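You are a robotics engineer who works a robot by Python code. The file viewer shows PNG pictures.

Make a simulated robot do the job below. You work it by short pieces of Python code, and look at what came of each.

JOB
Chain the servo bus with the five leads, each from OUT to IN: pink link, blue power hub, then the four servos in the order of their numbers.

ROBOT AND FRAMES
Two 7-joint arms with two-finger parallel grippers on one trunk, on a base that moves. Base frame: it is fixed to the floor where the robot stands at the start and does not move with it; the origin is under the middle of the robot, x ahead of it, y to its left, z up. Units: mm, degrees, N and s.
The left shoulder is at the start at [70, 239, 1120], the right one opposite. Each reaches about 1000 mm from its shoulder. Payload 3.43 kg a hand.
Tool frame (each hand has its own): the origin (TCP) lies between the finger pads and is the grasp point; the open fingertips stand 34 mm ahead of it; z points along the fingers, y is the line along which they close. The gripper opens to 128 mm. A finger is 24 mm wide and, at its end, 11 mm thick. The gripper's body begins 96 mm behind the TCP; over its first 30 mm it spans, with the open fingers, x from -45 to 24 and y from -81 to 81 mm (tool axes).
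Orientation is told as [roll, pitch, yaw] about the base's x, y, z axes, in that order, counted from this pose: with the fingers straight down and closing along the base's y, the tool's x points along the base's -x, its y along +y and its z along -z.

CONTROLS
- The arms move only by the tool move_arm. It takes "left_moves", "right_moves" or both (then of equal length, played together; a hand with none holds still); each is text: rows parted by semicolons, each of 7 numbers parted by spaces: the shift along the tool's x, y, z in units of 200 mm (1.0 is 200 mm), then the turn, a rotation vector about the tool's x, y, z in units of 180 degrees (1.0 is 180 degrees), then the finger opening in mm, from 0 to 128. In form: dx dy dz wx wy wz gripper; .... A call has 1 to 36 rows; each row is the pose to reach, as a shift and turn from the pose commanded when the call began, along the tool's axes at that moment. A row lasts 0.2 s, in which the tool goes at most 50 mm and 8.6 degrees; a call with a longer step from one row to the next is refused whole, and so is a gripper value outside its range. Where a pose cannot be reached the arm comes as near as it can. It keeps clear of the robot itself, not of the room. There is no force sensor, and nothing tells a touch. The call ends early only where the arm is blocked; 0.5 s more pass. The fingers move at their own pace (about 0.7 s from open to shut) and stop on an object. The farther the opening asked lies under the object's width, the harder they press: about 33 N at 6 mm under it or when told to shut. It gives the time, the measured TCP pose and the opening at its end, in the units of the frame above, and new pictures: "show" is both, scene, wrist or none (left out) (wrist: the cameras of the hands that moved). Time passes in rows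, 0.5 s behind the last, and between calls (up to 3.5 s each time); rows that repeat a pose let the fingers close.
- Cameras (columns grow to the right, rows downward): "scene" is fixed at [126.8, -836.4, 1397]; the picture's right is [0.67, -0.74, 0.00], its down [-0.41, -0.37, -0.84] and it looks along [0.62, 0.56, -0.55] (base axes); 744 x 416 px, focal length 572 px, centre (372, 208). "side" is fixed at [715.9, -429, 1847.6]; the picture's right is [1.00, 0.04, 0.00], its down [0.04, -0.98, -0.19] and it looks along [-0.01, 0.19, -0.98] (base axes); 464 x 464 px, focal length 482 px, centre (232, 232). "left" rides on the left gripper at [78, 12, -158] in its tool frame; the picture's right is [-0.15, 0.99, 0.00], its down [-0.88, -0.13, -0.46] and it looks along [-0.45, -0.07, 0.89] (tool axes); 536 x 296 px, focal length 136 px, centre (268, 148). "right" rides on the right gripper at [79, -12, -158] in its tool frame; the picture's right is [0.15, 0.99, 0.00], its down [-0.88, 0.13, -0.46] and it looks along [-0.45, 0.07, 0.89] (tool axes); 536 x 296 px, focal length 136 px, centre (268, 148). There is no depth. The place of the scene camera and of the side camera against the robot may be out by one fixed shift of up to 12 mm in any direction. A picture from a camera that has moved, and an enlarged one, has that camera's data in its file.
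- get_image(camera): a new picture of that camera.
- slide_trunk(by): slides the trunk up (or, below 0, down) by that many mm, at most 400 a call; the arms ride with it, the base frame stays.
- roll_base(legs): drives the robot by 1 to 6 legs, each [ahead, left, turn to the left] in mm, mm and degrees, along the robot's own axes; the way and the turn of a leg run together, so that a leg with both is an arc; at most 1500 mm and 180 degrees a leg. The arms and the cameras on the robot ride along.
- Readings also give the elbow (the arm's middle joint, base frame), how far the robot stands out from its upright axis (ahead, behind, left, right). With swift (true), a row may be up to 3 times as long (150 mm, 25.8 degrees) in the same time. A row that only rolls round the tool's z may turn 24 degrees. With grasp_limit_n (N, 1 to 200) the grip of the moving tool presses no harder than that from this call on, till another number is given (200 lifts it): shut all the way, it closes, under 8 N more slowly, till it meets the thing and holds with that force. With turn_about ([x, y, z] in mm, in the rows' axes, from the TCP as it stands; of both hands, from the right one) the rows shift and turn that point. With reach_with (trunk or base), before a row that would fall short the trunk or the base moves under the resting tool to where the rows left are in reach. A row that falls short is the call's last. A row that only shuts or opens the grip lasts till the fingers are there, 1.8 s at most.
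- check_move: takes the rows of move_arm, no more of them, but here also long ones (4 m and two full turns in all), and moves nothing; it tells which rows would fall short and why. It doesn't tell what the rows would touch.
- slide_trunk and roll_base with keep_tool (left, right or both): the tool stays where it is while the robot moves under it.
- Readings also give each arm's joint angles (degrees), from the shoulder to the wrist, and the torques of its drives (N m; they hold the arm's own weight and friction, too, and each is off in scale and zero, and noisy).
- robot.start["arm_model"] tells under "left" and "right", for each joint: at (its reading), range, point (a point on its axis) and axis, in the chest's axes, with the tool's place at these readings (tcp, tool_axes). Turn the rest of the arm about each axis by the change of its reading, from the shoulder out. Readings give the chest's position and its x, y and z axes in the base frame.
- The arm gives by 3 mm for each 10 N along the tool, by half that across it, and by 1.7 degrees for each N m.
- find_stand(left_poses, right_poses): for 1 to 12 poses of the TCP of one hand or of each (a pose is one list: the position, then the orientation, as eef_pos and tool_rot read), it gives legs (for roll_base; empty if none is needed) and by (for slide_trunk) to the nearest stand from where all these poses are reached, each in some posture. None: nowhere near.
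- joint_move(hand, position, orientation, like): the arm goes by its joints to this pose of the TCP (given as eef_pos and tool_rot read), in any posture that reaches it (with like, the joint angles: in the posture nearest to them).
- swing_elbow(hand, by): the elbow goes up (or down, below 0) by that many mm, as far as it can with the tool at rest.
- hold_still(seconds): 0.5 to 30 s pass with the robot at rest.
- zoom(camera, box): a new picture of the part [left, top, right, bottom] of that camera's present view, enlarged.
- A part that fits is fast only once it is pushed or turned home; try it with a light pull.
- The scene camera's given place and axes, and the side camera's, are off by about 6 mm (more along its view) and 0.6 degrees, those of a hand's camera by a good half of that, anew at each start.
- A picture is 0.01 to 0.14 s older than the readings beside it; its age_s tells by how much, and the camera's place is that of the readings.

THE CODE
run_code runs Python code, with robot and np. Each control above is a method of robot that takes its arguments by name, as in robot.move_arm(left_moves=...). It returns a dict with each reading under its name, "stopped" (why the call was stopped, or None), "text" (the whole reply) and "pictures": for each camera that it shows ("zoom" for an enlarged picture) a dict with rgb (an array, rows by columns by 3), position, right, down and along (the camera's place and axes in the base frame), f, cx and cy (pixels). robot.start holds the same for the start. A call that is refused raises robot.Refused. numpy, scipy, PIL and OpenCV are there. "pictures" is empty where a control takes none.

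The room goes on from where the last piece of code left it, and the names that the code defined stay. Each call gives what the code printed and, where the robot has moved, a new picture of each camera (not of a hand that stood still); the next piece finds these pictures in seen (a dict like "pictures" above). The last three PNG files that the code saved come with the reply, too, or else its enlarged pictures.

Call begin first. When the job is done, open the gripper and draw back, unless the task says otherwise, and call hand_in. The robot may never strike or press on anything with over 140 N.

Request:
begin()

```text
The code runs in /workdir/runs/start0.
time_s: 0.0
left_eef_pos: [597.1, 10.9, 1092.9]
left_tool_rot: [0.1, 0.1, 0.0]
left_gripper_width: 128.0
left_joint angles: [103.5, 14.2, -76.8, 85.8, -77.8, 107.0, -105.0]
left_joint torques: [23.31, -0.09, 7.88, -1.49, 0.0, -0.02, -0.26]
left_elbow: [480.3, 314.0, 1225.2]
right_eef_pos: [406.5, -460.4, 1067.0]
right_tool_rot: [0.0, 0.1, 0.0]
right_gripper_width: 128.1
right_joint angles: [-1.8, 114.8, 14.8, 121.4, -62.5, 87.2, -145.6]
right_joint torques: [8.2, 16.68, 7.32, -3.04, 0.14, -0.05, 0.15]
right_elbow: [105.1, -627.3, 1309.4]
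trunk travel left (down, up): [-600.0, 340.0]
robot x, y, heading: [-0.2, 1.9, -0.2]
stands out: [646.0, 299.0, 387.0, 714.0]
chest position: [3.6, -1.8, 1120.1]
chest axes: [[1.0, 0.0, -0.0034], [0.0, 1.0, 0.0017], [0.0034, -0.0017, 1.0]]
at 0 s; pictures: scene, right, left, side
```

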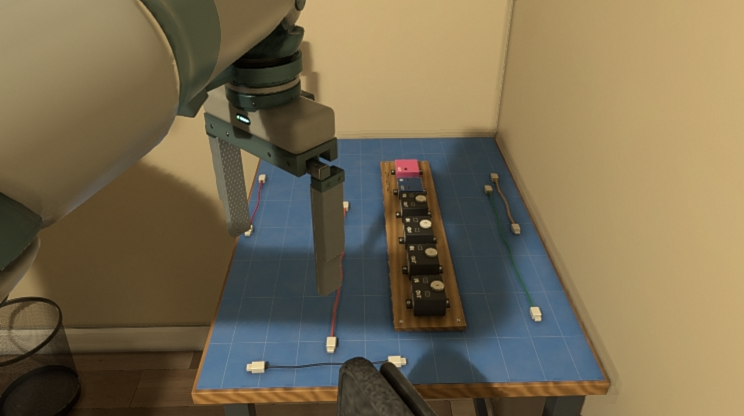

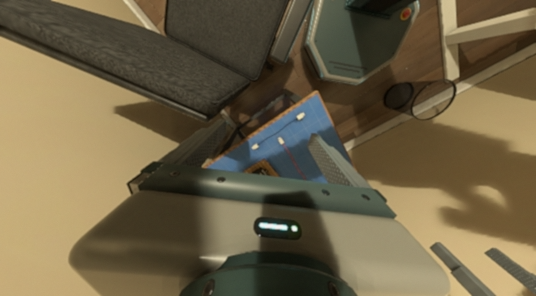

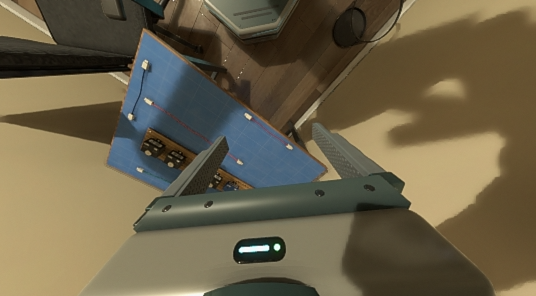

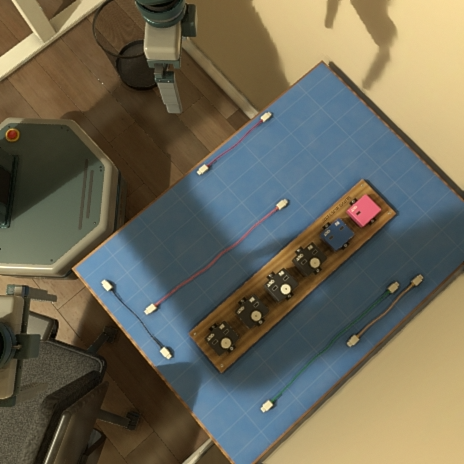

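```python
import time, json
from PIL import Image
print(robot.start.keys())
print(robot.start['arm_model'])
def sv(p,n):
    Image.fromarray(p['rgb']).save(n)
r=robot.zoom(camera='side', box=[185,280,295,390]); sv(r['pictures']['zoom'],'a.png')
print({k:v for k,v in r['pictures']['zoom'].items() if k!='rgb'}, r['pictures']['zoom']['rgb'].shape)
r=robot.zoom(camera='side', box=[250,220,340,310]); sv(r['pictures']['zoom'],'b.png')
r=robot.zoom(camera='side', box=[310,170,400,260]); sv(r['pictures']['zoom'],'c.png')
print(r['text'])
```

```text
dict_keys(['stopped', 'text', 'time_s', 'left_eef_pos', 'left_tool_rot', 'left_gripper_width', 'left_joint angles', 'left_joint torques', 'left_elbow', 'right_eef_pos', 'right_tool_rot', 'right_gripper_width', 'right_joint angles', 'right_joint torques', 'right_elbow', 'trunk travel left (down, up)', 'robot x, y, heading', 'stands out', 'chest position', 'chest axes', 'pictures', 'arm_model'])
{'left': {'at': [103.47, 14.17, -76.77, 85.81, -77.75, 107.02, -104.99], 'range': [[-66.0, 170.0], [-23.0, 147.0], [-147.0, 147.0], [2.0, 144.0], [-164.0, 164.0], [-115.0, 115.0], [-172.0, 172.0]], 'point': [[66.1, 165.2, 0.3], [66.2, 241.3, 0.2], [187.2, 272.8, 29.6], [475.6, 315.5, 107.3], [532.3, 226.4, 146.0], [588.5, 15.1, 213.7], [588.9, 15.0, 158.7]], 'axis': [[0.0, -1.0, 0.0017], [-0.2362, 0.0016, 0.9717], [-0.9421, -0.2451, -0.2286], [0.2844, -0.2234, -0.9323], [-0.2458, 0.923, -0.2962], [0.9659, 0.2589, 0.005], [-0.0058, 0.0022, 1.0]], 'slides': [False, False, False, False, False, False, False], 'tcp': [589.9, 14.6, -22.3], 'tool_axes': [[-1.0, -0.0002, -0.0058], [-0.0002, 1.0, -0.0022], [0.0058, -0.0022, -1.0]]}, 'right': {'at': [-1.82, 114.82, 14.8, 121.41, -62.47, 87.21, -145.62], 'range': [[-66.0, 170.0], [-23.0, 147.0], [-147.0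, 147.0], [2.0, 144.0], [-164.0, 164.0], [-115.0, 115.0], [-172.0, 172.0]], 'point': [[66.1, -161.4, 0.9], [66.1, -237.6, 1.0], [67.7, -354.1, 55.1], [103.0, -622.6, 188.1], [208.7, -585.2, 198.4], [397.3, -456.0, 188.1], [397.6, -456.1, 133.1]], 'axis': [[0.0, -1.0, 0.0017], [-0.9996, 0.0001, 0.0283], [0.0119, -0.9069, 0.4211], [-0.2305, 0.4073, 0.8837], [0.8242, 0.5644, -0.0452], [-0.5652, 0.8249, -0.0047], [0.0055, -0.0019, -1.0]], 'slides': [False, False, False, False, False, False, False], 'tcp': [398.6, -456.5, -47.9], 'tool_axes': [[-1.0, -0.0007, -0.0055], [-0.0007, 1.0, -0.0019], [0.0055, -0.0019, -1.0]]}}
{'position': array([ 715.9, -429. , 1847.6]), 'right': array([0.9991, 0.042 , 0.    ]), 'down': array([ 0.0412, -0.9803, -0.1933]), 'along': array([-0.0081,  0.1932, -0.9811]), 'f': 2033.0, 'cx': 198.3, 'cy': -202.5, 'age_s': 0.101} (464, 464, 3)
5.16 times; it has an f, cx and cy of its own
at 0 s; pictures: a.png, b.png, c.png
```

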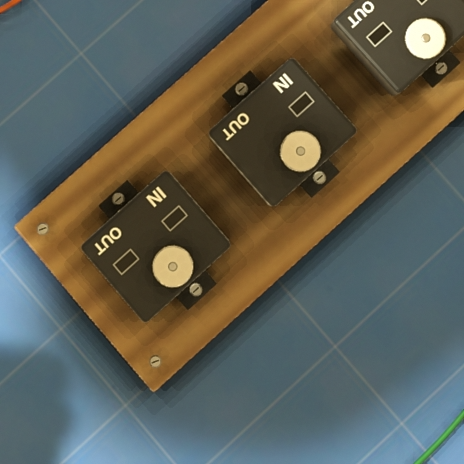

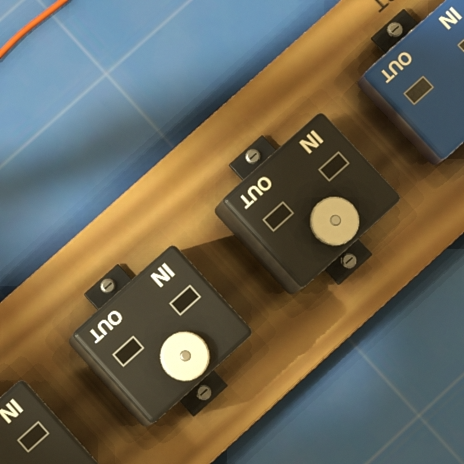

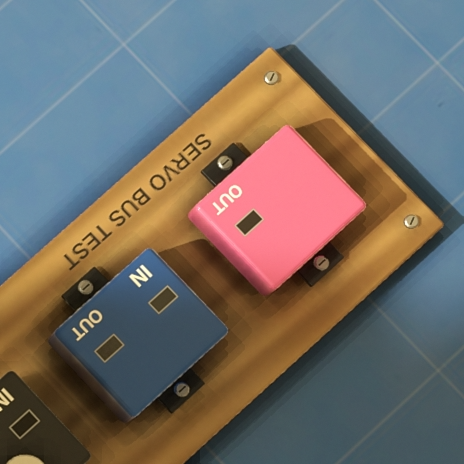

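```python
r=robot.zoom(camera='scene', box=[370,240,494,320]); sv(r['pictures']['zoom'],'a.png')
r=robot.zoom(camera='scene', box=[360,185,484,255]); sv(r['pictures']['zoom'],'b.png')
r=robot.zoom(camera='scene', box=[350,145,474,215]); sv(r['pictures']['zoom'],'c.png')
print(r['text'])
```

```text
5.94 times; it has an f, cx and cy of its own
at 0 s; pictures: a.png, b.png, c.png
```

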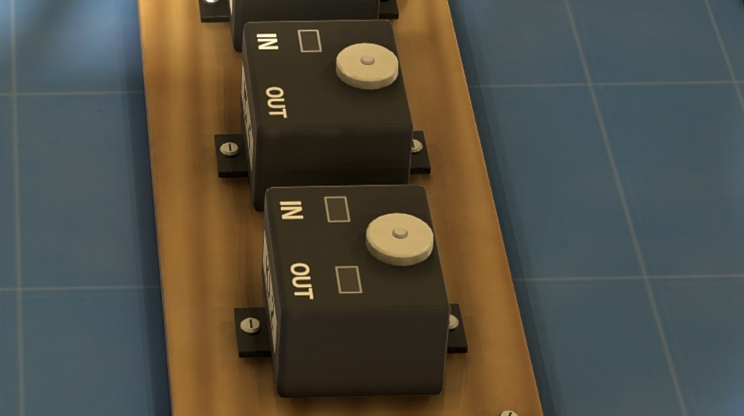

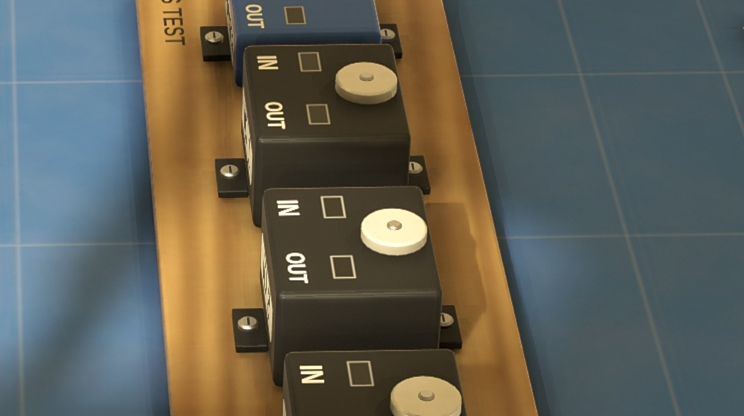

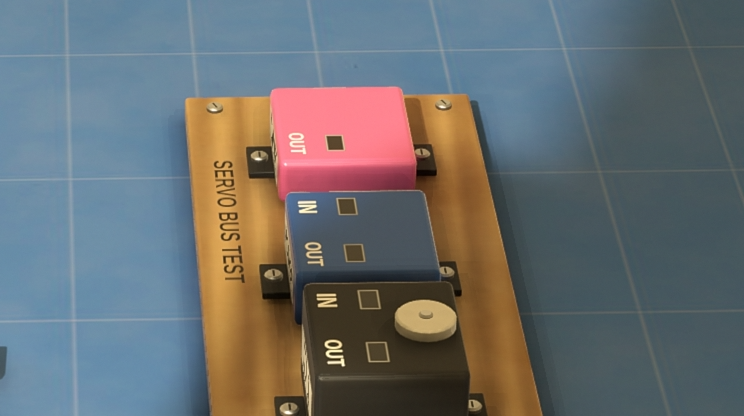

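```python
r=robot.zoom(camera='scene', box=[235,320,359,390]); sv(r['pictures']['zoom'],'a.png')
r=robot.zoom(camera='side', box=[95,270,175,350]); sv(r['pictures']['zoom'],'b.png')
r=robot.zoom(camera='scene', box=[470,270,594,340]); sv(r['pictures']['zoom'],'c.png')
print(r['text'])
```

```text
5.94 times; it has an f, cx and cy of its own
at 0 s; pictures: a.png, b.png, c.png
```

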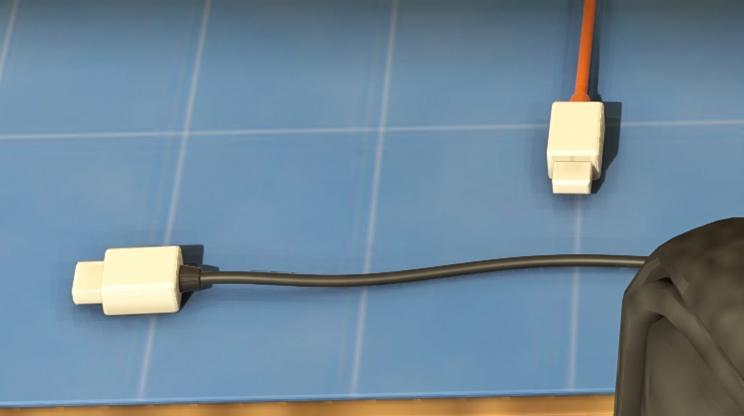

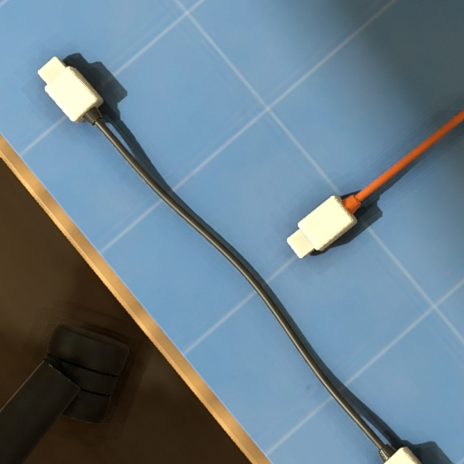

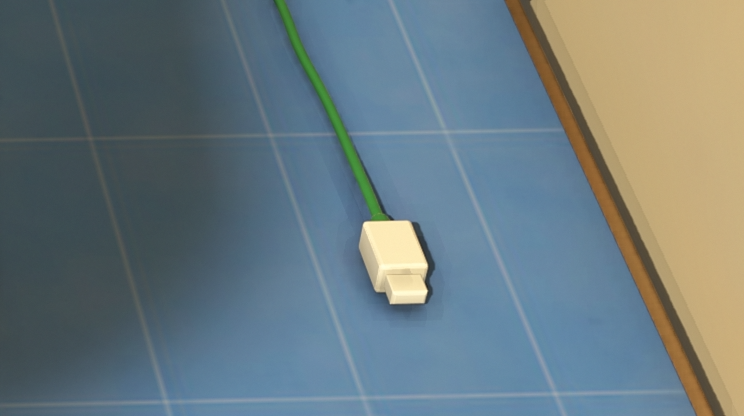

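```python
import numpy as np, cv2
from scipy.spatial.transform import Rotation as Rot
np.set_printoptions(precision=2, suppress=True)
P={}
def Z(cam,box,name=None,save=True):
    r=robot.zoom(camera=cam, box=[int(round(b)) for b in box]); p=r['pictures']['zoom']
    if name: 
        P[name]=p
        if save: sv(p,name+'.png')
    return p
def ray(p,uv):
    d=p['right']*(uv[0]-p['cx'])/p['f']+p['down']*(uv[1]-p['cy'])/p['f']+p['along']
    return np.array(p['position'],float), d/np.linalg.norm(d)
def proj(p,X):
    d=np.asarray(X,float)-p['position']
    z=d@p['along']
    return np.stack([p['cx']+p['f']*(d@p['right'])/z, p['cy']+p['f']*(d@p['down'])/z],-1)
def onz(p,uv,z):
    o,d=ray(p,uv); return o+d*(z-o[2])/d[2]
def tri(*obs):
    A=np.zeros((3,3));b=np.zeros(3);rs=[]
    for p,uv in obs:
        o,d=ray(p,uv);M=np.eye(3)-np.outer(d,d);A+=M;b+=M@o;rs.append((o,M))
    X=np.linalg.solve(A,b)
    return X, np.array([np.linalg.norm(M@(X-o)) for o,M in rs])
sa=Z('side',[185,280,295,390]);sb=Z('side',[250,220,340,310]);sc=Z('side',[310,170,400,260])
ca=Z('scene',[370,240,494,320]);cb=Z('scene',[360,185,484,255]);cc=Z('scene',[350,145,474,215])
obs={'D_out':((sa,(125.5,262)),(ca,(348.5,279.5))),'D_in':((sa,(174,218)),(ca,(336.5,209))),'C_in':((sa,(301,104)),(ca,(310,40.5))),
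'B_out':((sb,(128,350.5)),(cb,(343,267))),'B_in':((sb,(185,300)),(cb,(333,207))),'A_out':((sb,(277.5,216)),(cb,(318,114))),'A_in':((sb,(333,166.5)),(cb,(310,62))),
'H_out':((sc,(109,348)),(cc,(355,253))),'H_in':((sc,(163,300)),(cc,(347,206.5))),'L_out':((sc,(249,223)),(cc,(334.5,143))),
'scr1':((sc,(271,77)),(cc,(214,107))),'scr2':((sc,(411,221)),(cc,(443,104)))}
for k,v in obs.items(): print(k,*tri(*v))
S0=robot.start['pictures']['side'];C0=robot.start['pictures']['scene']
for k,a,b in [('tblNL',(73,269),(193,392)),('tblNR',None,None),('blk1',(107,286),(256,367)),('blk2',(166,352),(396,360)),('org1',(152,308),(331,343)),('org2',(282,204),(346,206)),('pur1',(265,117),(262,179)),('grn1',(267,406),(535,313)),('grn2',(393,287),(488,189)),('yel1',(353,340),(516,229)),('yel2',(417,280),(494,177))]:
    if a: print(k,*tri((S0,a),(C0,b)))
```

```text
D_out [ 678.25 -458.36  801.98] [4.36 4.36]
D_in [ 701.61 -435.79  801.48] [4.31 4.31]
C_in [ 763.87 -376.41  800.45] [4.09 4.09]
B_out [ 802.82 -339.    799.5 ] [3.99 3.99]
B_in [ 826.29 -316.63  799.17] [4.11 4.11]
A_out [ 865.01 -279.38  798.7 ] [3.91 3.91]
A_in [ 888.5  -257.08  798.23] [3.84 3.84]
H_out [ 927.86 -219.61  783.27] [3.77 3.77]
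H_in [ 951.45 -197.02  782.72] [3.91 3.91]
L_out [ 990.52 -159.56  777.98] [3.98 3.98]
scr1 [1006.09  -86.67  759.74] [3.51 3.51]
scr2 [1068.13 -151.03  759.64] [3.94 3.94]
tblNL [ 346.28 -312.35  755.98] [3.73 3.73]
blk1 [ 428.64 -347.43  763.  ] [4.42 4.42]
blk2 [ 571.61 -485.51  762.76] [3.95 3.95]
org1 [ 533.22 -391.76  760.71] [4.22 4.22]
org2 [ 819.31 -140.66  755.8 ] [2.32 2.32]
pur1 [773.67  75.15 754.52] [1.85 1.85]
grn1 [ 795.03 -586.88  761.51] [5.71 5.71]
grn2 [1072.87 -321.65  756.24] [4.3 4.3]
yel1 [ 982.03 -442.47  756.7 ] [4.05 4.05]
yel2 [1127.67 -303.03  755.07] [4.77 4.77]
at 0 s; pictures: 014_zoom.png, 015_zoom.png, 016_zoom.png
```

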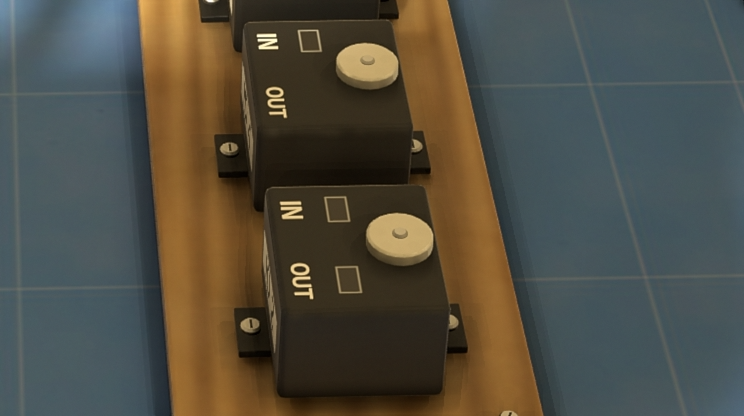

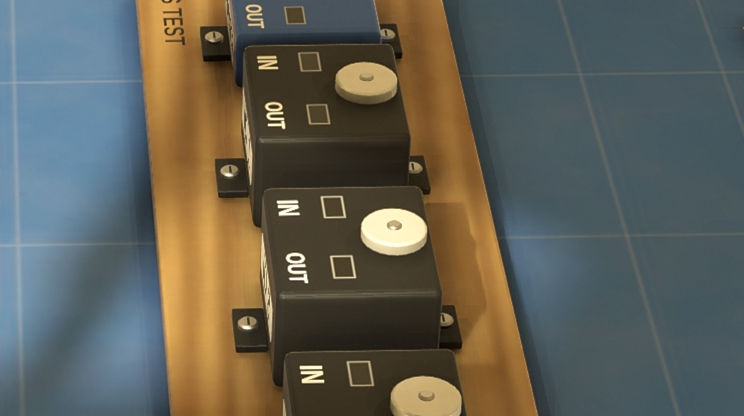

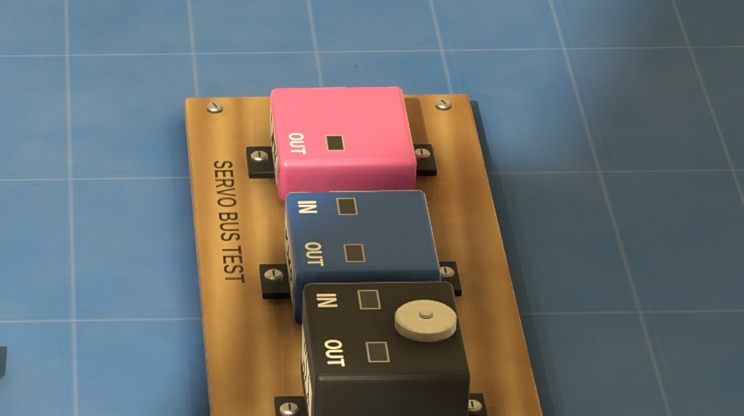

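```python
th=np.arctan2(-159.56+458.36,990.52-678.25);print(np.degrees(th))
U=np.array([np.cos(th),np.sin(th),0]);V=np.array([-np.sin(th),np.cos(th),0]);W=np.array([0,0,1.]);O=np.array([826.3,-316.6,0])
RT=np.stack([U,V,W],1)
def T(X): return (np.asarray(X,float)-O)@RT
def B(t): return O+np.asarray(t,float)@RT.T
for k,uv,z in [('tbl NL',(73,269),750),('tbl far',(325,62),750),('tbl back',(262,463),750),('tbl back2',(463,268),750),('tbl end',(463,196),750),('bin bottom',(142,65),0),('bin top',(131,32),280),('base fr1',(122,190),200),('base fr2',(118,165),200),('base l',(70,120),200),('base r',(70,268),200),('skirt',(185,52),0),('skirt2',(250,122),0),('chair',(100,352),480),('white',(60,10),0)]:
    X=onz(S0,uv,z);print(k,X,T(X))
for k,v in obs.items(): print(k,T(tri(*v)[0]))
for k,a in [('blk1',(107,286)),('blk2',(166,352)),('org1',(152,308)),('org2',(282,204)),('pur1',(265,117)),('pur2',(202,170)),('grn1',(267,406)),('grn2',(393,287)),('yel1',(353,340)),('yel2',(417,280))]: print(k,T(onz(S0,a,758)))
print(T([0,0,0]),T(C0['position']),T(S0['position']))
Z('side',[0,0,280,280],'a');Z('left',[150,0,450,166],'b');Z('right',[200,0,500,166],'c')
```

```text
43.73721638608729
tbl NL [ 347.24 -314.28  750.  ] [-344.53  332.88  750.  ]
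tbl far [920.46 228.72 750.  ] [445.04 328.9  750.  ]
tbl back [ 791.37 -709.09  750.  ] [-296.58 -259.43  750.  ]
tbl back2 [1238.27 -274.52  750.  ] [ 326.75 -254.42  750.  ]
tbl end [1246.89 -103.64  750.  ] [ 451.11 -136.91  750.  ]
bin bottom [293.62 632.12   0.  ] [ 271.03 1053.74    0.  ]
bin top [307.77 599.65 280.  ] [ 258.81 1020.5   280.  ]
base fr1 [306.33  30.69 200.  ] [-135.59  610.41  200.  ]
base fr2 [284.02 122.71 200.  ] [-88.09 692.32 200.  ]
base l [ 93.82 287.06 200.  ] [-111.89  942.55  200.  ]
base r [ 151.85 -253.79  200.  ] [-443.88  511.66  200.  ]
skirt [470.12 699.57   0.  ] [445.19 980.45   0.  ]
skirt2 [754.96 396.2    0.  ] [441.25 564.33   0.  ]
chair [ 355.2  -511.86  480.  ] [-475.37  184.62  480.  ]
white [-78.59 875.24   0.  ] [ 170.18 1486.72    0.  ]
D_out [-204.98   -0.07  801.98]
D_in [-172.5     0.09  801.48]
C_in [-86.45  -0.05 800.45]
B_out [-32.45   0.04 799.5 ]
B_in [ -0.03  -0.02 799.17]
A_out [ 53.7    0.13 798.7 ]
A_in [ 86.09  -0.   798.23]
H_out [140.44  -0.14 783.27]
H_in [173.09  -0.12 782.72]
L_out [227.23  -0.07 777.98]
scr1 [288.87  41.83 759.74]
scr2 [289.2  -47.56 759.64]
blk1 [-309.18  249.28  758.  ]
blk2 [-301.9    50.36  758.  ]
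org1 [-264.2   144.43  758.  ]
org2 [115.81 129.35 758.  ]
pur1 [231.44 316.48 758.  ]
pur2 [ 29.77 315.38 758.  ]
grn1 [-211.05 -179.84  758.  ]
grn2 [ 173.37 -178.09  758.  ]
yel1 [  24.44 -202.38  758.  ]
yel2 [ 225.28 -202.74  758.  ]
[-378.13  800.01    0.  ] [-864.77  108.04 1397.  ] [-157.47   -4.89 1847.6 ]
at 0 s; pictures: a.png, b.png, c.png
```

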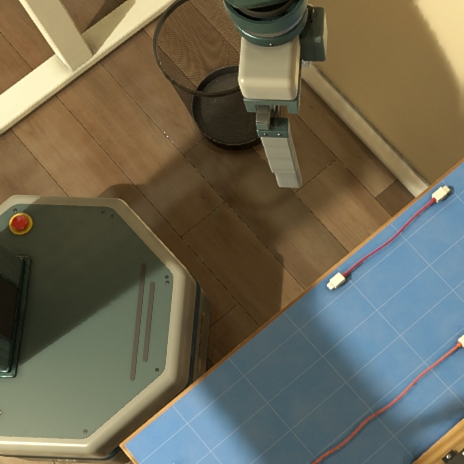

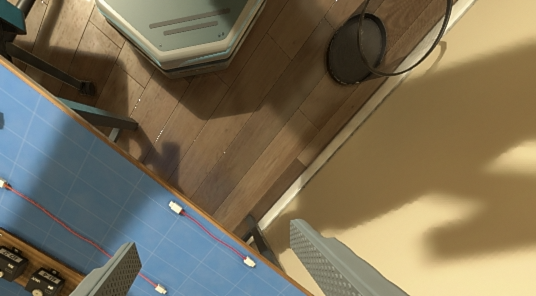

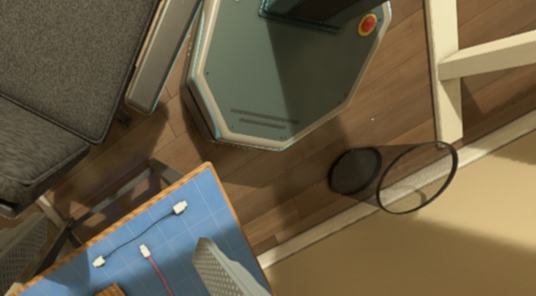

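```python
p=Z('left',[130,130,220,180],'a');p=Z('left',[190,160,280,210],'b')
```

```text
at 0 s; pictures: a.png, b.png
```

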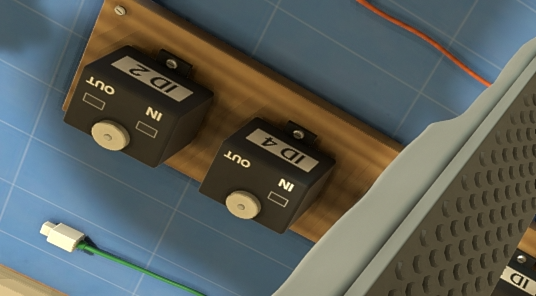

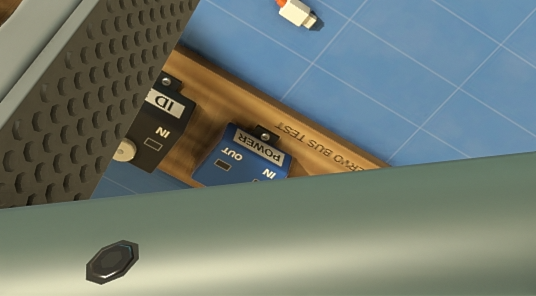

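```python
lib = r'''
import numpy as np, cv2
from scipy.spatial.transform import Rotation as Rot
from scipy.optimize import least_squares
AM=robot.start['arm_model']
R0=np.diag([-1.,1,-1])
def rpy2R(r): return Rot.from_euler('xyz',r,degrees=True).as_matrix()@R0
def R2rpy(R): return Rot.from_matrix(R@R0.T).as_euler('xyz',degrees=True)
def rv(a,deg):
    a=np.asarray(a,float);a=a/np.linalg.norm(a);t=np.radians(deg)
    K=np.array([[0,-a[2],a[1]],[a[2],0,-a[0]],[-a[1],a[0],0]])
    return np.eye(3)+np.sin(t)*K+(1-np.cos(t))*K@K
def fk(h,q,full=False):
    m=AM[h];R=np.eye(3);t=np.zeros(3);pts=[];axs=[]
    for i in range(7):
        a=np.array(m['axis'][i]);p=np.array(m['point'][i])
        pts.append(R@p+t);axs.append(R@a/np.linalg.norm(a))
        Ri=rv(a,q[i]-m['at'][i]);ti=p-Ri@p
        t=R@ti+t;R=R@Ri
    X=R@np.array(m['tcp'])+t;Rt=R@np.array(m['tool_axes']).T
    return (X,Rt,np.array(pts),np.array(axs)) if full else (X,Rt)
def ik(h,X,R,q0,it=60,center=0.05):
    m=AM[h];lo,hi=np.array(m['range']).T;q=np.array(q0,float);mid=(lo+hi)/2;sp=(hi-lo)/2
    for k in range(it):
        x,r,pts,axs=fk(h,q,True)
        e=np.r_[X-x,300*Rot.from_matrix(R@r.T).as_rotvec()]
        J=np.r_[np.cross(axs,x-pts).T,300*axs.T]
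        Ji=J.T@np.linalg.inv(J@J.T+100*np.eye(6))
        g=-((q-mid)/sp)**3*(center if k<it-8 else 0)*3
        dq=Ji@e+(np.eye(7)-Ji@J)@g
        n=np.abs(dq).max()
        if n>0.4:dq*=0.4/n
        q=np.clip(q+np.degrees(dq),lo+1,hi-1)
    x,r=fk(h,q)
    return q,np.linalg.norm(np.r_[X-x,300*Rot.from_matrix(R@r.T).as_rotvec()]),np.minimum(q-lo,hi-q).min()
'''
open('lib1.py','w').write(lib);exec(lib)
def toolR(z,x):
    z=np.asarray(z,float);z/=np.linalg.norm(z);x=np.asarray(x,float);x=x-z*(x@z);x/=np.linalg.norm(x)
    return np.stack([x,np.cross(z,x),z],1)
def dirv(deg): return U*np.cos(np.radians(deg))+V*np.sin(np.radians(deg))
def pickR(ndeg,al,camfront=True):
    n=dirv(ndeg);z=n*np.sin(np.radians(al))-W*np.cos(np.radians(al))
    return toolR(z,n if camfront else -n)
def insR(al,camfront=True):
    b=np.radians(90-al);z=-V*np.sin(b)-W*np.cos(b)
    return toolR(z,V if camfront else -V)
def best(h,X,R,n=6,seed=0):
    rng=np.random.default_rng(seed);lo,hi=np.array(AM[h]['range']).T;out=[]
    for i in range(n):
        q0=np.array([20,60,0,90,0,0,0.])+rng.uniform(-1,1,7)*[50,40,60,20,120,80,150]
        q,e,mg=ik(h,X,R,np.clip(q0,lo,hi),it=45)
        if e<2: out.append((mg,q))
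    out.sort(key=lambda a:-a[0]);return out
def chestT(cu,cv,hd,z): return B([cu,cv,z]),rv(W,hd)
t0=time.time()
for st in [(-50,680,-20,1200),(-20,620,-46,1200)]:
    c,Rc=chestT(*st);print(st,'sh',T(c+Rc@[66,-238,0]),T(c+Rc@[66,238,0]))
    for cf in (True,False):
        for nm,X,R in [('insL',B([227,0,795]),insR(45,cf)),('insD',B([-205,0,815]),insR(45,cf)),('pur',B([231,316,757]),pickR(0,45,cf)),('org',B([116,129,757]),pickR(0,45,cf)),('yel',B([225,-203,757]),pickR(-30,45,cf)),('blk',B([-302,50,757]),pickR(-90,45,cf)),('back',B([0,120,757]),pickR(180,45,cf)),('tow',B([0,150,757]),pickR(90,25,cf))]:
            Xt=X-R[:,2]*25
            o=best('right',Rc.T@(Xt-c),Rc.T@R,n=4)
            if o: 
                pts=fk('right',o[0][1],True)[2]
                print(cf,nm,round(o[0][0]),o[0][1].round(),'elb',T(c+Rc@pts[3]).round())
            else: print(cf,nm,None)
print(time.time()-t0)
```

```text
(-50, 680, -20, 1200) sh [-234.23  515.5  1200.  ] [ 192.64  726.13 1200.  ]
True insL 25 [  82.    8. -114.   86. -139.   83.  -60.] elb [ -71.  125. 1128.]
True insD None
True pur 21 [  58.   28. -101.  123.   20.  -51. -131.] elb [-239.  142.  989.]
True org 33 [  24.   38.  -40.  111. -120.   60.  -21.] elb [-378.  255.  892.]
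True yel 38 [  59.   15.  -55.   41. -111.   40.  -24.] elb [-149.  143. 1004.]
True blk 13 [-20.  68. -16. 131.   3. -68. -96.] elb [-600.  368. 1031.]
True back None
True tow 30 [  65.   41.  -85.   95.  -85.   85. -102.] elb [-322.  119. 1060.]
False insL 20 [  78.    9. -108.   86. -144.   87.  116.] elb [ -83.  126. 1102.]
False insD 13 [  14.   62.  -36.  131.   13.  -84. -101.] elb [-529.  281.  996.]
False pur 21 [ 25.  23. -61. 123.  29. -67.   9.] elb [-275.  284.  842.]
False org 33 [ 53.  49. -83. 111.  61. -34.  -1.] elb [-396.  161. 1021.]
False yel 39 [ 62.  17. -64.  41.  76. -37. -23.] elb [-154.  136. 1016.]
False blk None
False back 11 [  80.   12. -118.   80.  -89.  104.    7.] elb [-104.  115. 1117.]
False tow 38 [ 74.  40. -98.  95. -79.  77.  77.] elb [-314.  106. 1100.]
(-20, 620, -46, 1200) sh [-257.69  552.91 1200.  ] [ 218.3   555.09 1200.  ]
True insL 3 [  79.  -20. -115.   75. -140.   80.  -68.] elb [ -83.  170. 1114.]
True insD 20 [ 11.   5. -13. 124.  -3. -91.  14.] elb [-286.  436.  788.]
True pur 26 [  65.    3. -112.  117.   26.  -46. -135.] elb [-251.  169. 1007.]
True org 41 [  43.   20.  -68.  103. -116.   57.  -23.] elb [-377.  263.  907.]
True yel None
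True blk 18 [  25.   54.  -57.  126.    8.  -71. -111.] elb [-586.  417.  960.]
True back None
True tow 30 [  73.   12.  -97.   85.  -82.   85. -107.] elb [-311.  147. 1072.]
False insL 6 [  47.  -17.  -75.   75.   -3.  -93. -105.] elb [-100.  256.  933.]
False insD 20 [  42.   41.  -66.  124.   13.  -85. -109.] elb [-517.  310.  959.]
False pur 27 [ 31.   7. -79. 117.  34. -67.   2.] elb [-276.  322.  839.]
False org 37 [  73.   21. -110.  103.   68.  -24.   -1.] elb [-379.  161. 1072.]
False yel None
False blk 18 [ -0.  -3.  11. 126.   5. -81. -10.] elb [-241.  521.  773.]
False back 7 [  78.  -16. -119.   69.  -93.  107.   -2.] elb [-110.  161. 1102.]
False tow 32 [ 74.  12. -99.  85. -80.  83.  73.] elb [-310.  144. 1080.]
3.1133947372436523
at 0 s; pictures: none, as the robot has not moved
```

```python
lib2=r'''
ST={'r':robot.start}
GR={'left':128.,'right':128.}
def upd(r):
    if 'right_eef_pos' in r or 'left_eef_pos' in r:
        d=dict(ST['r']);d.update(r);ST['r']=d
    if r.get('stopped'): print('STOPPED:',r['stopped'])
    return r
def pose(h='right'):
    r=ST['r'];return np.array(r[h+'_eef_pos'],float),rpy2R(r[h+'_tool_rot'])
def joints(h='right'): return np.array(ST['r'][h+'_joint angles'])
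def status(h='right'):
    r=ST['r'];X,R=pose(h)
    print(h,'t',r['time_s'],'T',T(X),'z',R[:,2]@RT,'x',R[:,0]@RT,'g',r[h+'_gripper_width'],'q',joints(h).round(),'elb',T(r[h+'_elbow']).round())
def mkrows(h,wps,step=35.,ang=7.,start=None):
    X0,Rr=start if start is not None else pose(h)
    out=[];Xp,Rp=X0,Rr
    for X,R in wps:
        d=Rot.from_matrix(Rp.T@R).as_rotvec()
        n=max(1,int(np.ceil(max(np.linalg.norm(X-Xp)/step,np.degrees(np.linalg.norm(d))/ang))))
        for i in range(1,n+1):
            s=i/n;out.append((Xp+(X-Xp)*s,Rp@Rot.from_rotvec(d*s).as_matrix()))
        Xp,Rp=X,R
    return out
def rowtxt(ps,X0,Rr,g):
    return '; '.join(' '.join('%.5f'%v for v in np.r_[Rr.T@(X-X0)/200,Rot.from_matrix(Rr.T@R).as_rotvec()/np.pi])+' %.1f'%g for X,R in ps)
def path(wps,h='right',g=None,step=35.,ang=7.,hold=0,**kw):
    if g is not None: GR[h]=g
    X0,Rr=pose(h);ps=mkrows(h,wps,step,ang);ps+=[ps[-1]]*hold
    while ps:
        c,ps=ps[:36],ps[36:]
        r=upd(robot.move_arm(**{h+'_moves':rowtxt(c,X0,Rr,GR[h])},**kw))
        if r.get('stopped'): return r
        X0,Rr=c[-1]
    return r
def go(X,R=None,h='right',**kw):
    return path([(np.asarray(X,float),pose(h)[1] if R is None else R)],h,**kw)
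def rel(d,h='right',**kw):
    X,R=pose(h);return go(X+RT@np.asarray(d,float),R,h,**kw)
def grip(g,h='right',n=1,**kw):
    GR[h]=g
    return upd(robot.move_arm(**{h+'_moves':'; '.join(['0 0 0 0 0 0 %.1f'%g]*n)},**kw))
def chk(wps,h='right'):
    X0,Rr=pose(h)
    r=robot.check_move(**{h+'_moves':rowtxt(mkrows(h,wps,100,25),X0,Rr,GR[h])});print(r['text'])
def img(cam,name=None):
    p=robot.get_image(camera=cam)['pictures'][cam]
    if name: P[name]=p;sv(p,name+'.png')
    return p
'''
open('lib2.py','w').write(lib2);exec(lib2)
X,R=pose('left');print(T(X))
Rn=toolR(-W*np.cos(np.radians(25))-V*np.sin(np.radians(25)),V)
chk([(B([20,260,1020]),Rn)],'left')
r=go(B([20,260,1020]),Rn,'left');print(r['text']);status('left')
```

```text
[  60.82  395.08 1092.9 ]
every row is in reach
time_s: 2.9
left_eef_pos: [660.4, -113.4, 1022.0]
left_tool_rot: [0.2, -25.1, -46.2]
left_gripper_width: 128.0
left_joint angles: [96.6, 9.5, -80.8, 88.0, -97.8, 79.4, -146.6]
left_joint torques: [25.34, 0.1, 8.75, -0.04, -0.41, -0.16, -0.23]
left_elbow: [494.3, 279.0, 1173.8]
right_eef_pos: [406.6, -460.2, 1066.8]
right_tool_rot: [0.0, 0.1, 0.0]
right_gripper_width: 128.1
right_joint angles: [-1.9, 114.9, 14.9, 121.3, -62.3, 87.2, -145.7]
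right_joint torques: [9.09, 16.89, 8.01, -2.7, 0.11, -0.01, 0.06]
right_elbow: [107.7, -623.1, 1306.1]
left joints allow a turn about the tool's z of: [20.0, -330.0]
trunk travel left (down, up): [-600.0, 340.0]
robot x, y, heading: [-0.2, 1.9, -0.2]
stands out: [732.0, 299.0, 345.0, 714.0]
chest position: [3.3, -1.7, 1118.6]
chest axes: [[1.0, 0.0, -0.0035], [0.0, 1.0, 0.0019], [0.0035, -0.0019, 1.0]]
left t 2.9 T [  20.62  261.51 1022.  ] z [ 0.   -0.42 -0.91] x [-0.    0.91 -0.42] g 128.0 q [  97.   10.  -81.   88.  -98.   79. -147.] elb [ 172.  660. 1174.]
at 3 s; pictures: scene, left, side
```

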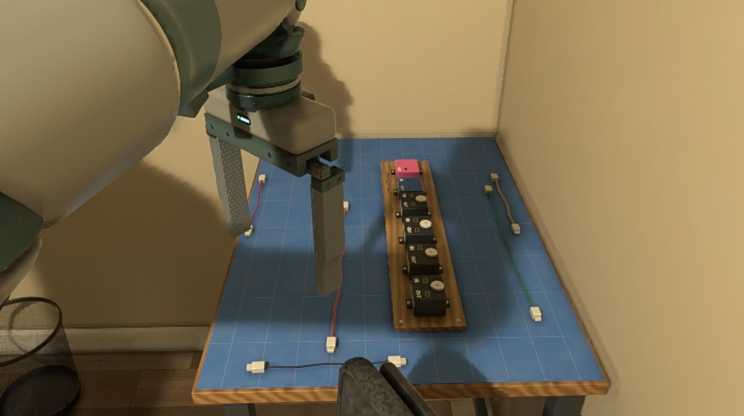

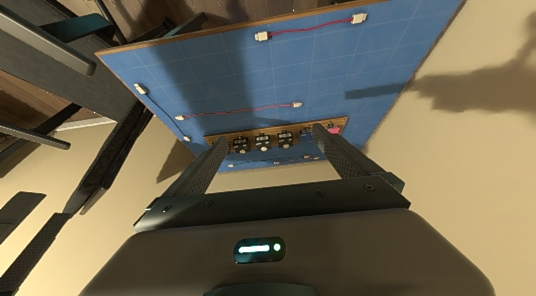

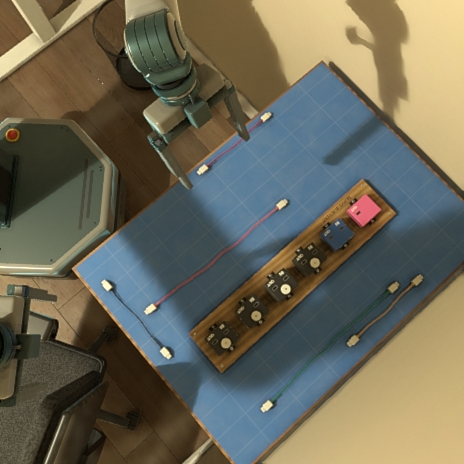

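```python
p=Z('left',[222,115,312,165],'a');p=Z('side',[120,0,290,200],'b');p=Z('scene',[180,0,400,310],'c')
```

```text
at 3 s; pictures: a.png, b.png, c.png
```

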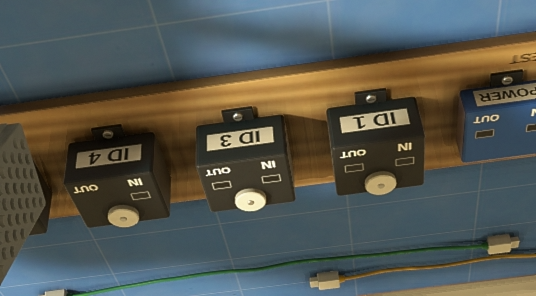

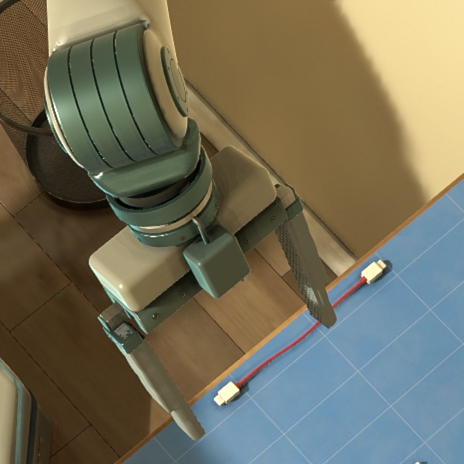

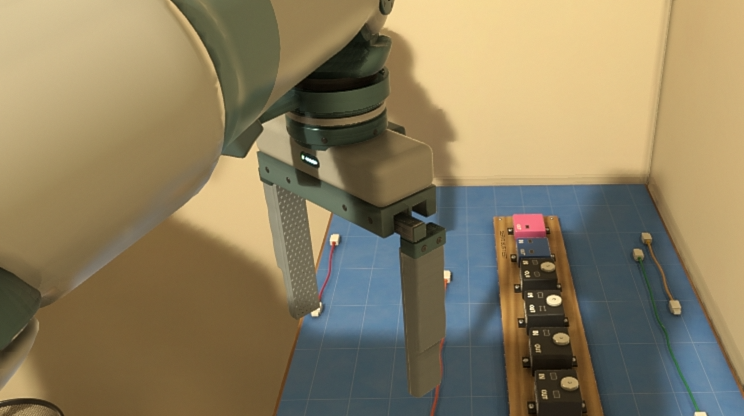

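```python
X,R=pose('left')
r=go(B([-20,480,1060]),toolR(-W,-np.array([1.,0,0])),'left',g=20);status('left')
def chest():
    r=ST['r'];return np.array(r['chest position']),np.array(r['chest axes']).T
def fkw(h,q):
    c,Rc=chest();x,r,pts,ax=fk(h,q,True);return c+Rc@x,Rc@r,c+pts@Rc.T
for q in ([-35,12,0,115,0,-80,0],[-35,12,0,115,0,80,0],[-35,12,0,115,0,-80,90],[-35,12,0,115,0,80,-90]):
    x,r,pts=fkw('left',q);print(q,x,R2rpy(r),r[:,2],r[:,0],pts[3],pts[5])
```

```text
left t 5.1 T [ -19.22  477.48 1058.5 ] z [ 0. -0. -1.] x [-0.72  0.7  -0.  ] g 19.6 q [104.  19. -79. 110. -72. 100. -86.] elb [ 205.  727. 1228.]
[-35, 12, 0, 115, 0, -80, 0] [182.32 345.58 431.73] [ 9.8   0.58 -6.86] [ 0.01  0.17 -0.99] [-0.99  0.12  0.01] [-144.46  328.82  756.73] [179.92 305.49 664.29]
[-35, 12, 0, 115, 0, 80, 0] [257.77 258.02 881.97] [169.54 -20.27 176.71] [ 0.33 -0.2   0.92] [ 0.94 -0.05 -0.35] [-144.46  328.82  756.73] [179.92 305.49 664.29]
[-35, 12, 0, 115, 0, -80, 90] [182.37 345.53 431.72] [ 0.59 -9.8  83.04] [ 0.01  0.17 -0.99] [-0.12 -0.98 -0.17] [-144.46  328.82  756.73] [179.92 305.49 664.29]
[-35, 12, 0, 115, 0, 80, -90] [257.73 258.07 881.99] [159.41   9.8  -96.95] [ 0.33 -0.2   0.92] [0.12 0.98 0.17] [-144.46  328.82  756.73] [179.92 305.49 664.29]
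at 5 s; pictures: scene, left, side
```

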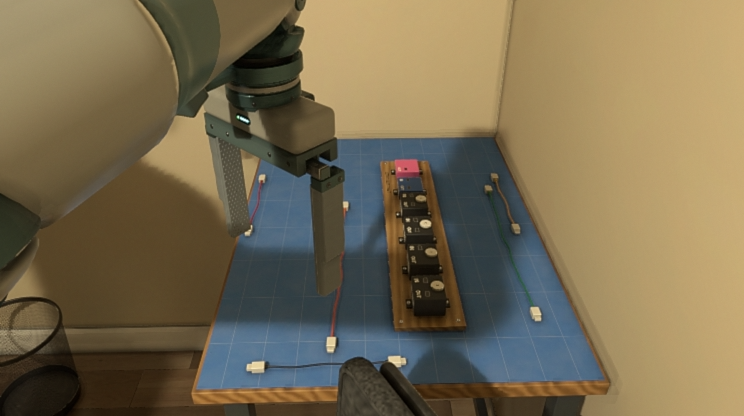

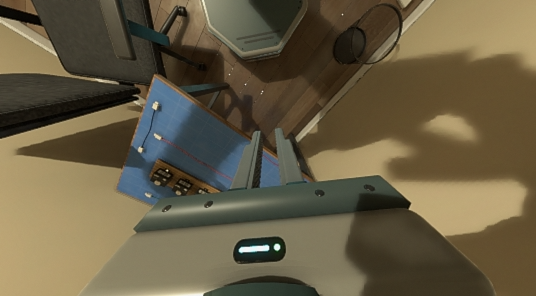

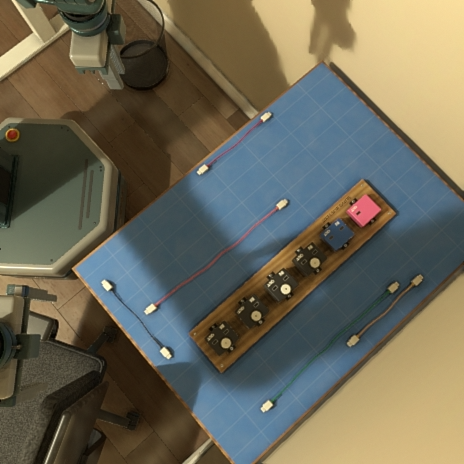

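```python
r=go(np.array([430,200,1000.]),None,'left');status('left')
q=[-30,15,0,130,0,-90,0]
x,R,pts=fkw('left',q);print(x,pts[3],pts[5],T(x))
r=upd(robot.joint_move(hand='left',position=list(x),orientation=list(R2rpy(R)),like=q));print(r['text']);status('left')
```

```text
left t 7.0 T [  68.41  647.47 1001.8 ] z [-0. -0. -1.] x [-0.72  0.7   0.  ] g 19.6 q [ 99.  47. -78. 133. -72.  99. -92.] elb [ 266.  919. 1172.]
[269.   347.85 536.9 ] [-108.92  350.81  743.08] [224.89 301.37 764.04] [ 56.71 865.36 536.9 ]
time_s: 14.3
left_eef_pos: [270.1, 349.0, 537.2]
left_tool_rot: [13.0, -9.0, -9.5]
left_gripper_width: 19.6
left_joint angles: [-30.2, 15.6, -0.3, 129.9, 0.3, -89.6, 0.9]
left_joint torques: [-3.31, 3.42, 0.82, 9.23, -0.47, 0.47, -0.31]
left_elbow: [-108.7, 356.3, 749.0]
right_eef_pos: [406.6, -460.3, 1066.7]
right_tool_rot: [0.0, 0.1, 0.0]
right_gripper_width: 128.1
right_joint angles: [-2.6, 115.0, 15.1, 120.9, -62.4, 87.0, -145.9]
right_joint torques: [9.31, 16.59, 7.6, -3.14, 0.12, 0.04, 0.01]
right_elbow: [108.8, -626.9, 1308.1]
trunk travel left (down, up): [-600.0, 340.0]
robot x, y, heading: [-0.2, 1.9, -0.2]
stands out: [461.0, 299.0, 421.0, 712.0]
chest position: [1.5, -1.3, 1119.8]
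chest axes: [[1.0, 0.0, -0.0011], [0.0, 1.0, 0.001], [0.0011, -0.001, 1.0]]
left t 14.3 T [ 58.3  865.44 537.2 ] z [ 0.27  0.01 -0.96] x [-0.59  0.79 -0.16] g 19.6 q [-30.  16.  -0. 130.   0. -90.   1.] elb [-210. 1133.  749.]
at 14 s; pictures: scene, left, side
```

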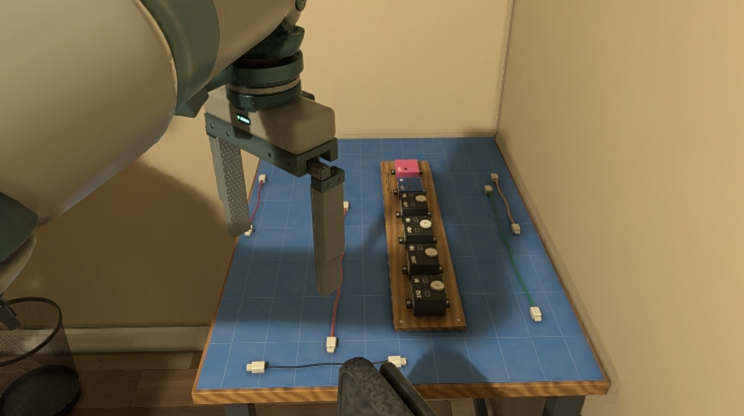

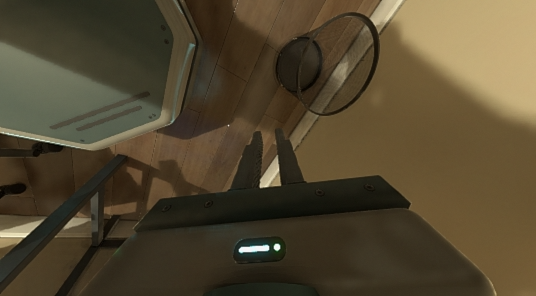

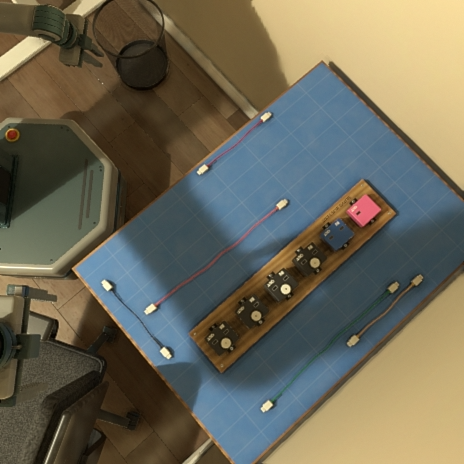

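```python
r=go(np.array([190,290,560.]),toolR(-W,-np.array([1.,0,0])),'left');status('left')
r=upd(robot.slide_trunk(by=80));status('right')
X,R=pose()
r=go(np.array([450,-330,1150.]),None);status()
print(ST['r']['stands out'],ST['r']['chest position'])
```

```text
left t 15.5 T [-41.07 875.13 559.7 ] z [-0.  0. -1.] x [-0.72  0.7   0.  ] g 19.6 q [ -35.    9.    3.  137.   10. -102.    4.] elb [-271. 1124.  756.]
right t 17.0 T [-403.24  186.96 1145.6 ] z [-0.  0. -1.] x [-0.72  0.69  0.  ] g 128.1 q [  -3.  115.   15.  121.  -62.   87. -146.] elb [-728.  275. 1388.]
right t 19.1 T [-278.98  248.4  1152.2 ] z [-0.  0. -1.] x [-0.72  0.69  0.  ] g 128.1 q [ -20.  133.   30.  122.  -54.   72. -135.] elb [-608.  271. 1474.]
[509.0, 299.0, 370.0, 629.0] [0.6, -1.1, 1200.1]
at 19 s; pictures: scene, right, left, side
```

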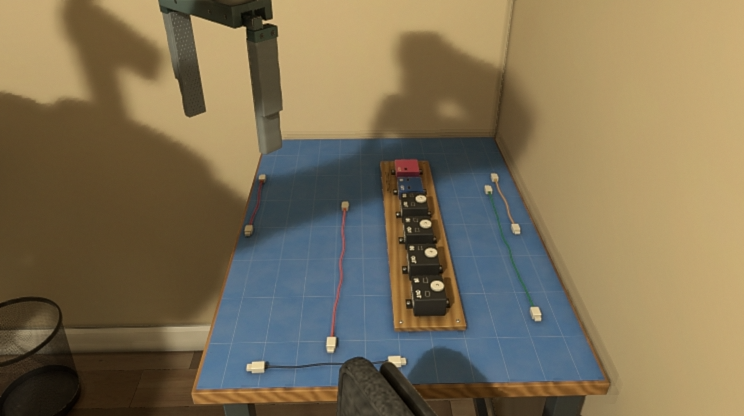

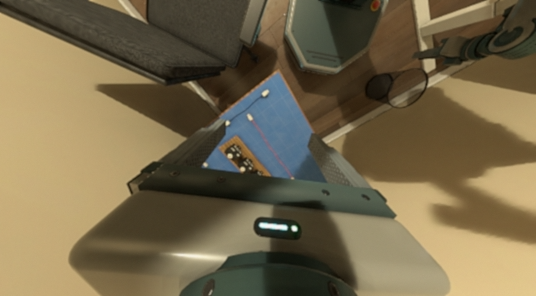

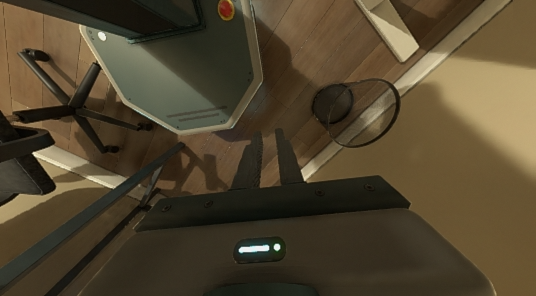

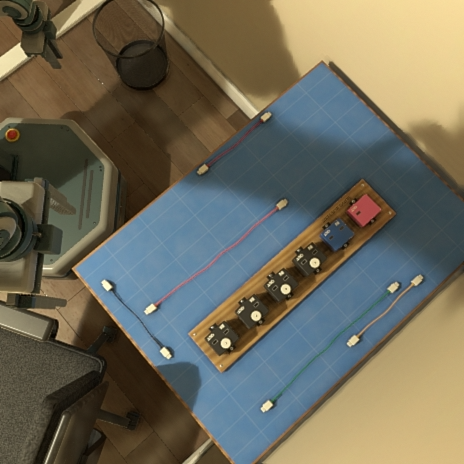

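```python
P['side0']=img('side');P['scene0']=img('scene')
r=upd(robot.roll_base(legs=[[322,112,0],[0,0,-25]]));print(r['text']);status();status('left')
x,y,hd=ST['r']['robot x, y, heading'];print(T([x,y,0]),hd)
```

```text
time_s: 22.4
left_eef_pos: [611.5, 293.7, 638.8]
left_tool_rot: [0.1, 0.2, -24.8]
left_gripper_width: 19.6
left_joint angles: [-34.7, 9.3, 2.9, 137.5, 9.5, -102.8, 4.7]
left_joint torques: [-5.42, 1.3, 2.36, 7.6, -0.2, -0.12, -0.27]
left_elbow: [316.0, 455.3, 834.3]
right_eef_pos: [593.8, -374.1, 1153.9]
right_tool_rot: [0.3, 0.1, -24.5]
right_gripper_width: 128.1
right_joint angles: [-20.1, 133.0, 29.5, 122.0, -53.5, 72.0, -135.2]
right_joint torques: [13.16, 11.34, 7.02, -4.09, 0.11, -0.1, 0.14]
right_elbow: [277.4, -464.5, 1475.9]
trunk travel left (down, up): [-680.0, 260.0]
robot x, y, heading: [318.0, 112.7, -24.5]
stands out: [508.0, 299.0, 370.0, 631.0]
chest position: [320.2, 112.5, 1199.4]
chest axes: [[0.91, -0.4145, -0.0009], [0.4145, 0.91, 0.0013], [0.0003, -0.0016, 1.0]]
right t 22.4 T [-207.74  119.19 1153.9 ] z [ 0.  0. -1.] x [-0.37  0.93  0.  ] g 128.1 q [ -20.  133.   30.  122.  -54.   72. -135.] elb [-499.  273. 1476.]
left t 22.4 T [266.74 589.46 638.8 ] z [ 0.  0. -1.] x [-0.37  0.93  0.  ] g 19.6 q [ -35.    9.    3.  138.   10. -103.    5.] elb [165. 911. 834.]
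[-70.46 661.59   0.  ] -24.5
at 22 s; pictures: scene, right, left, side
```

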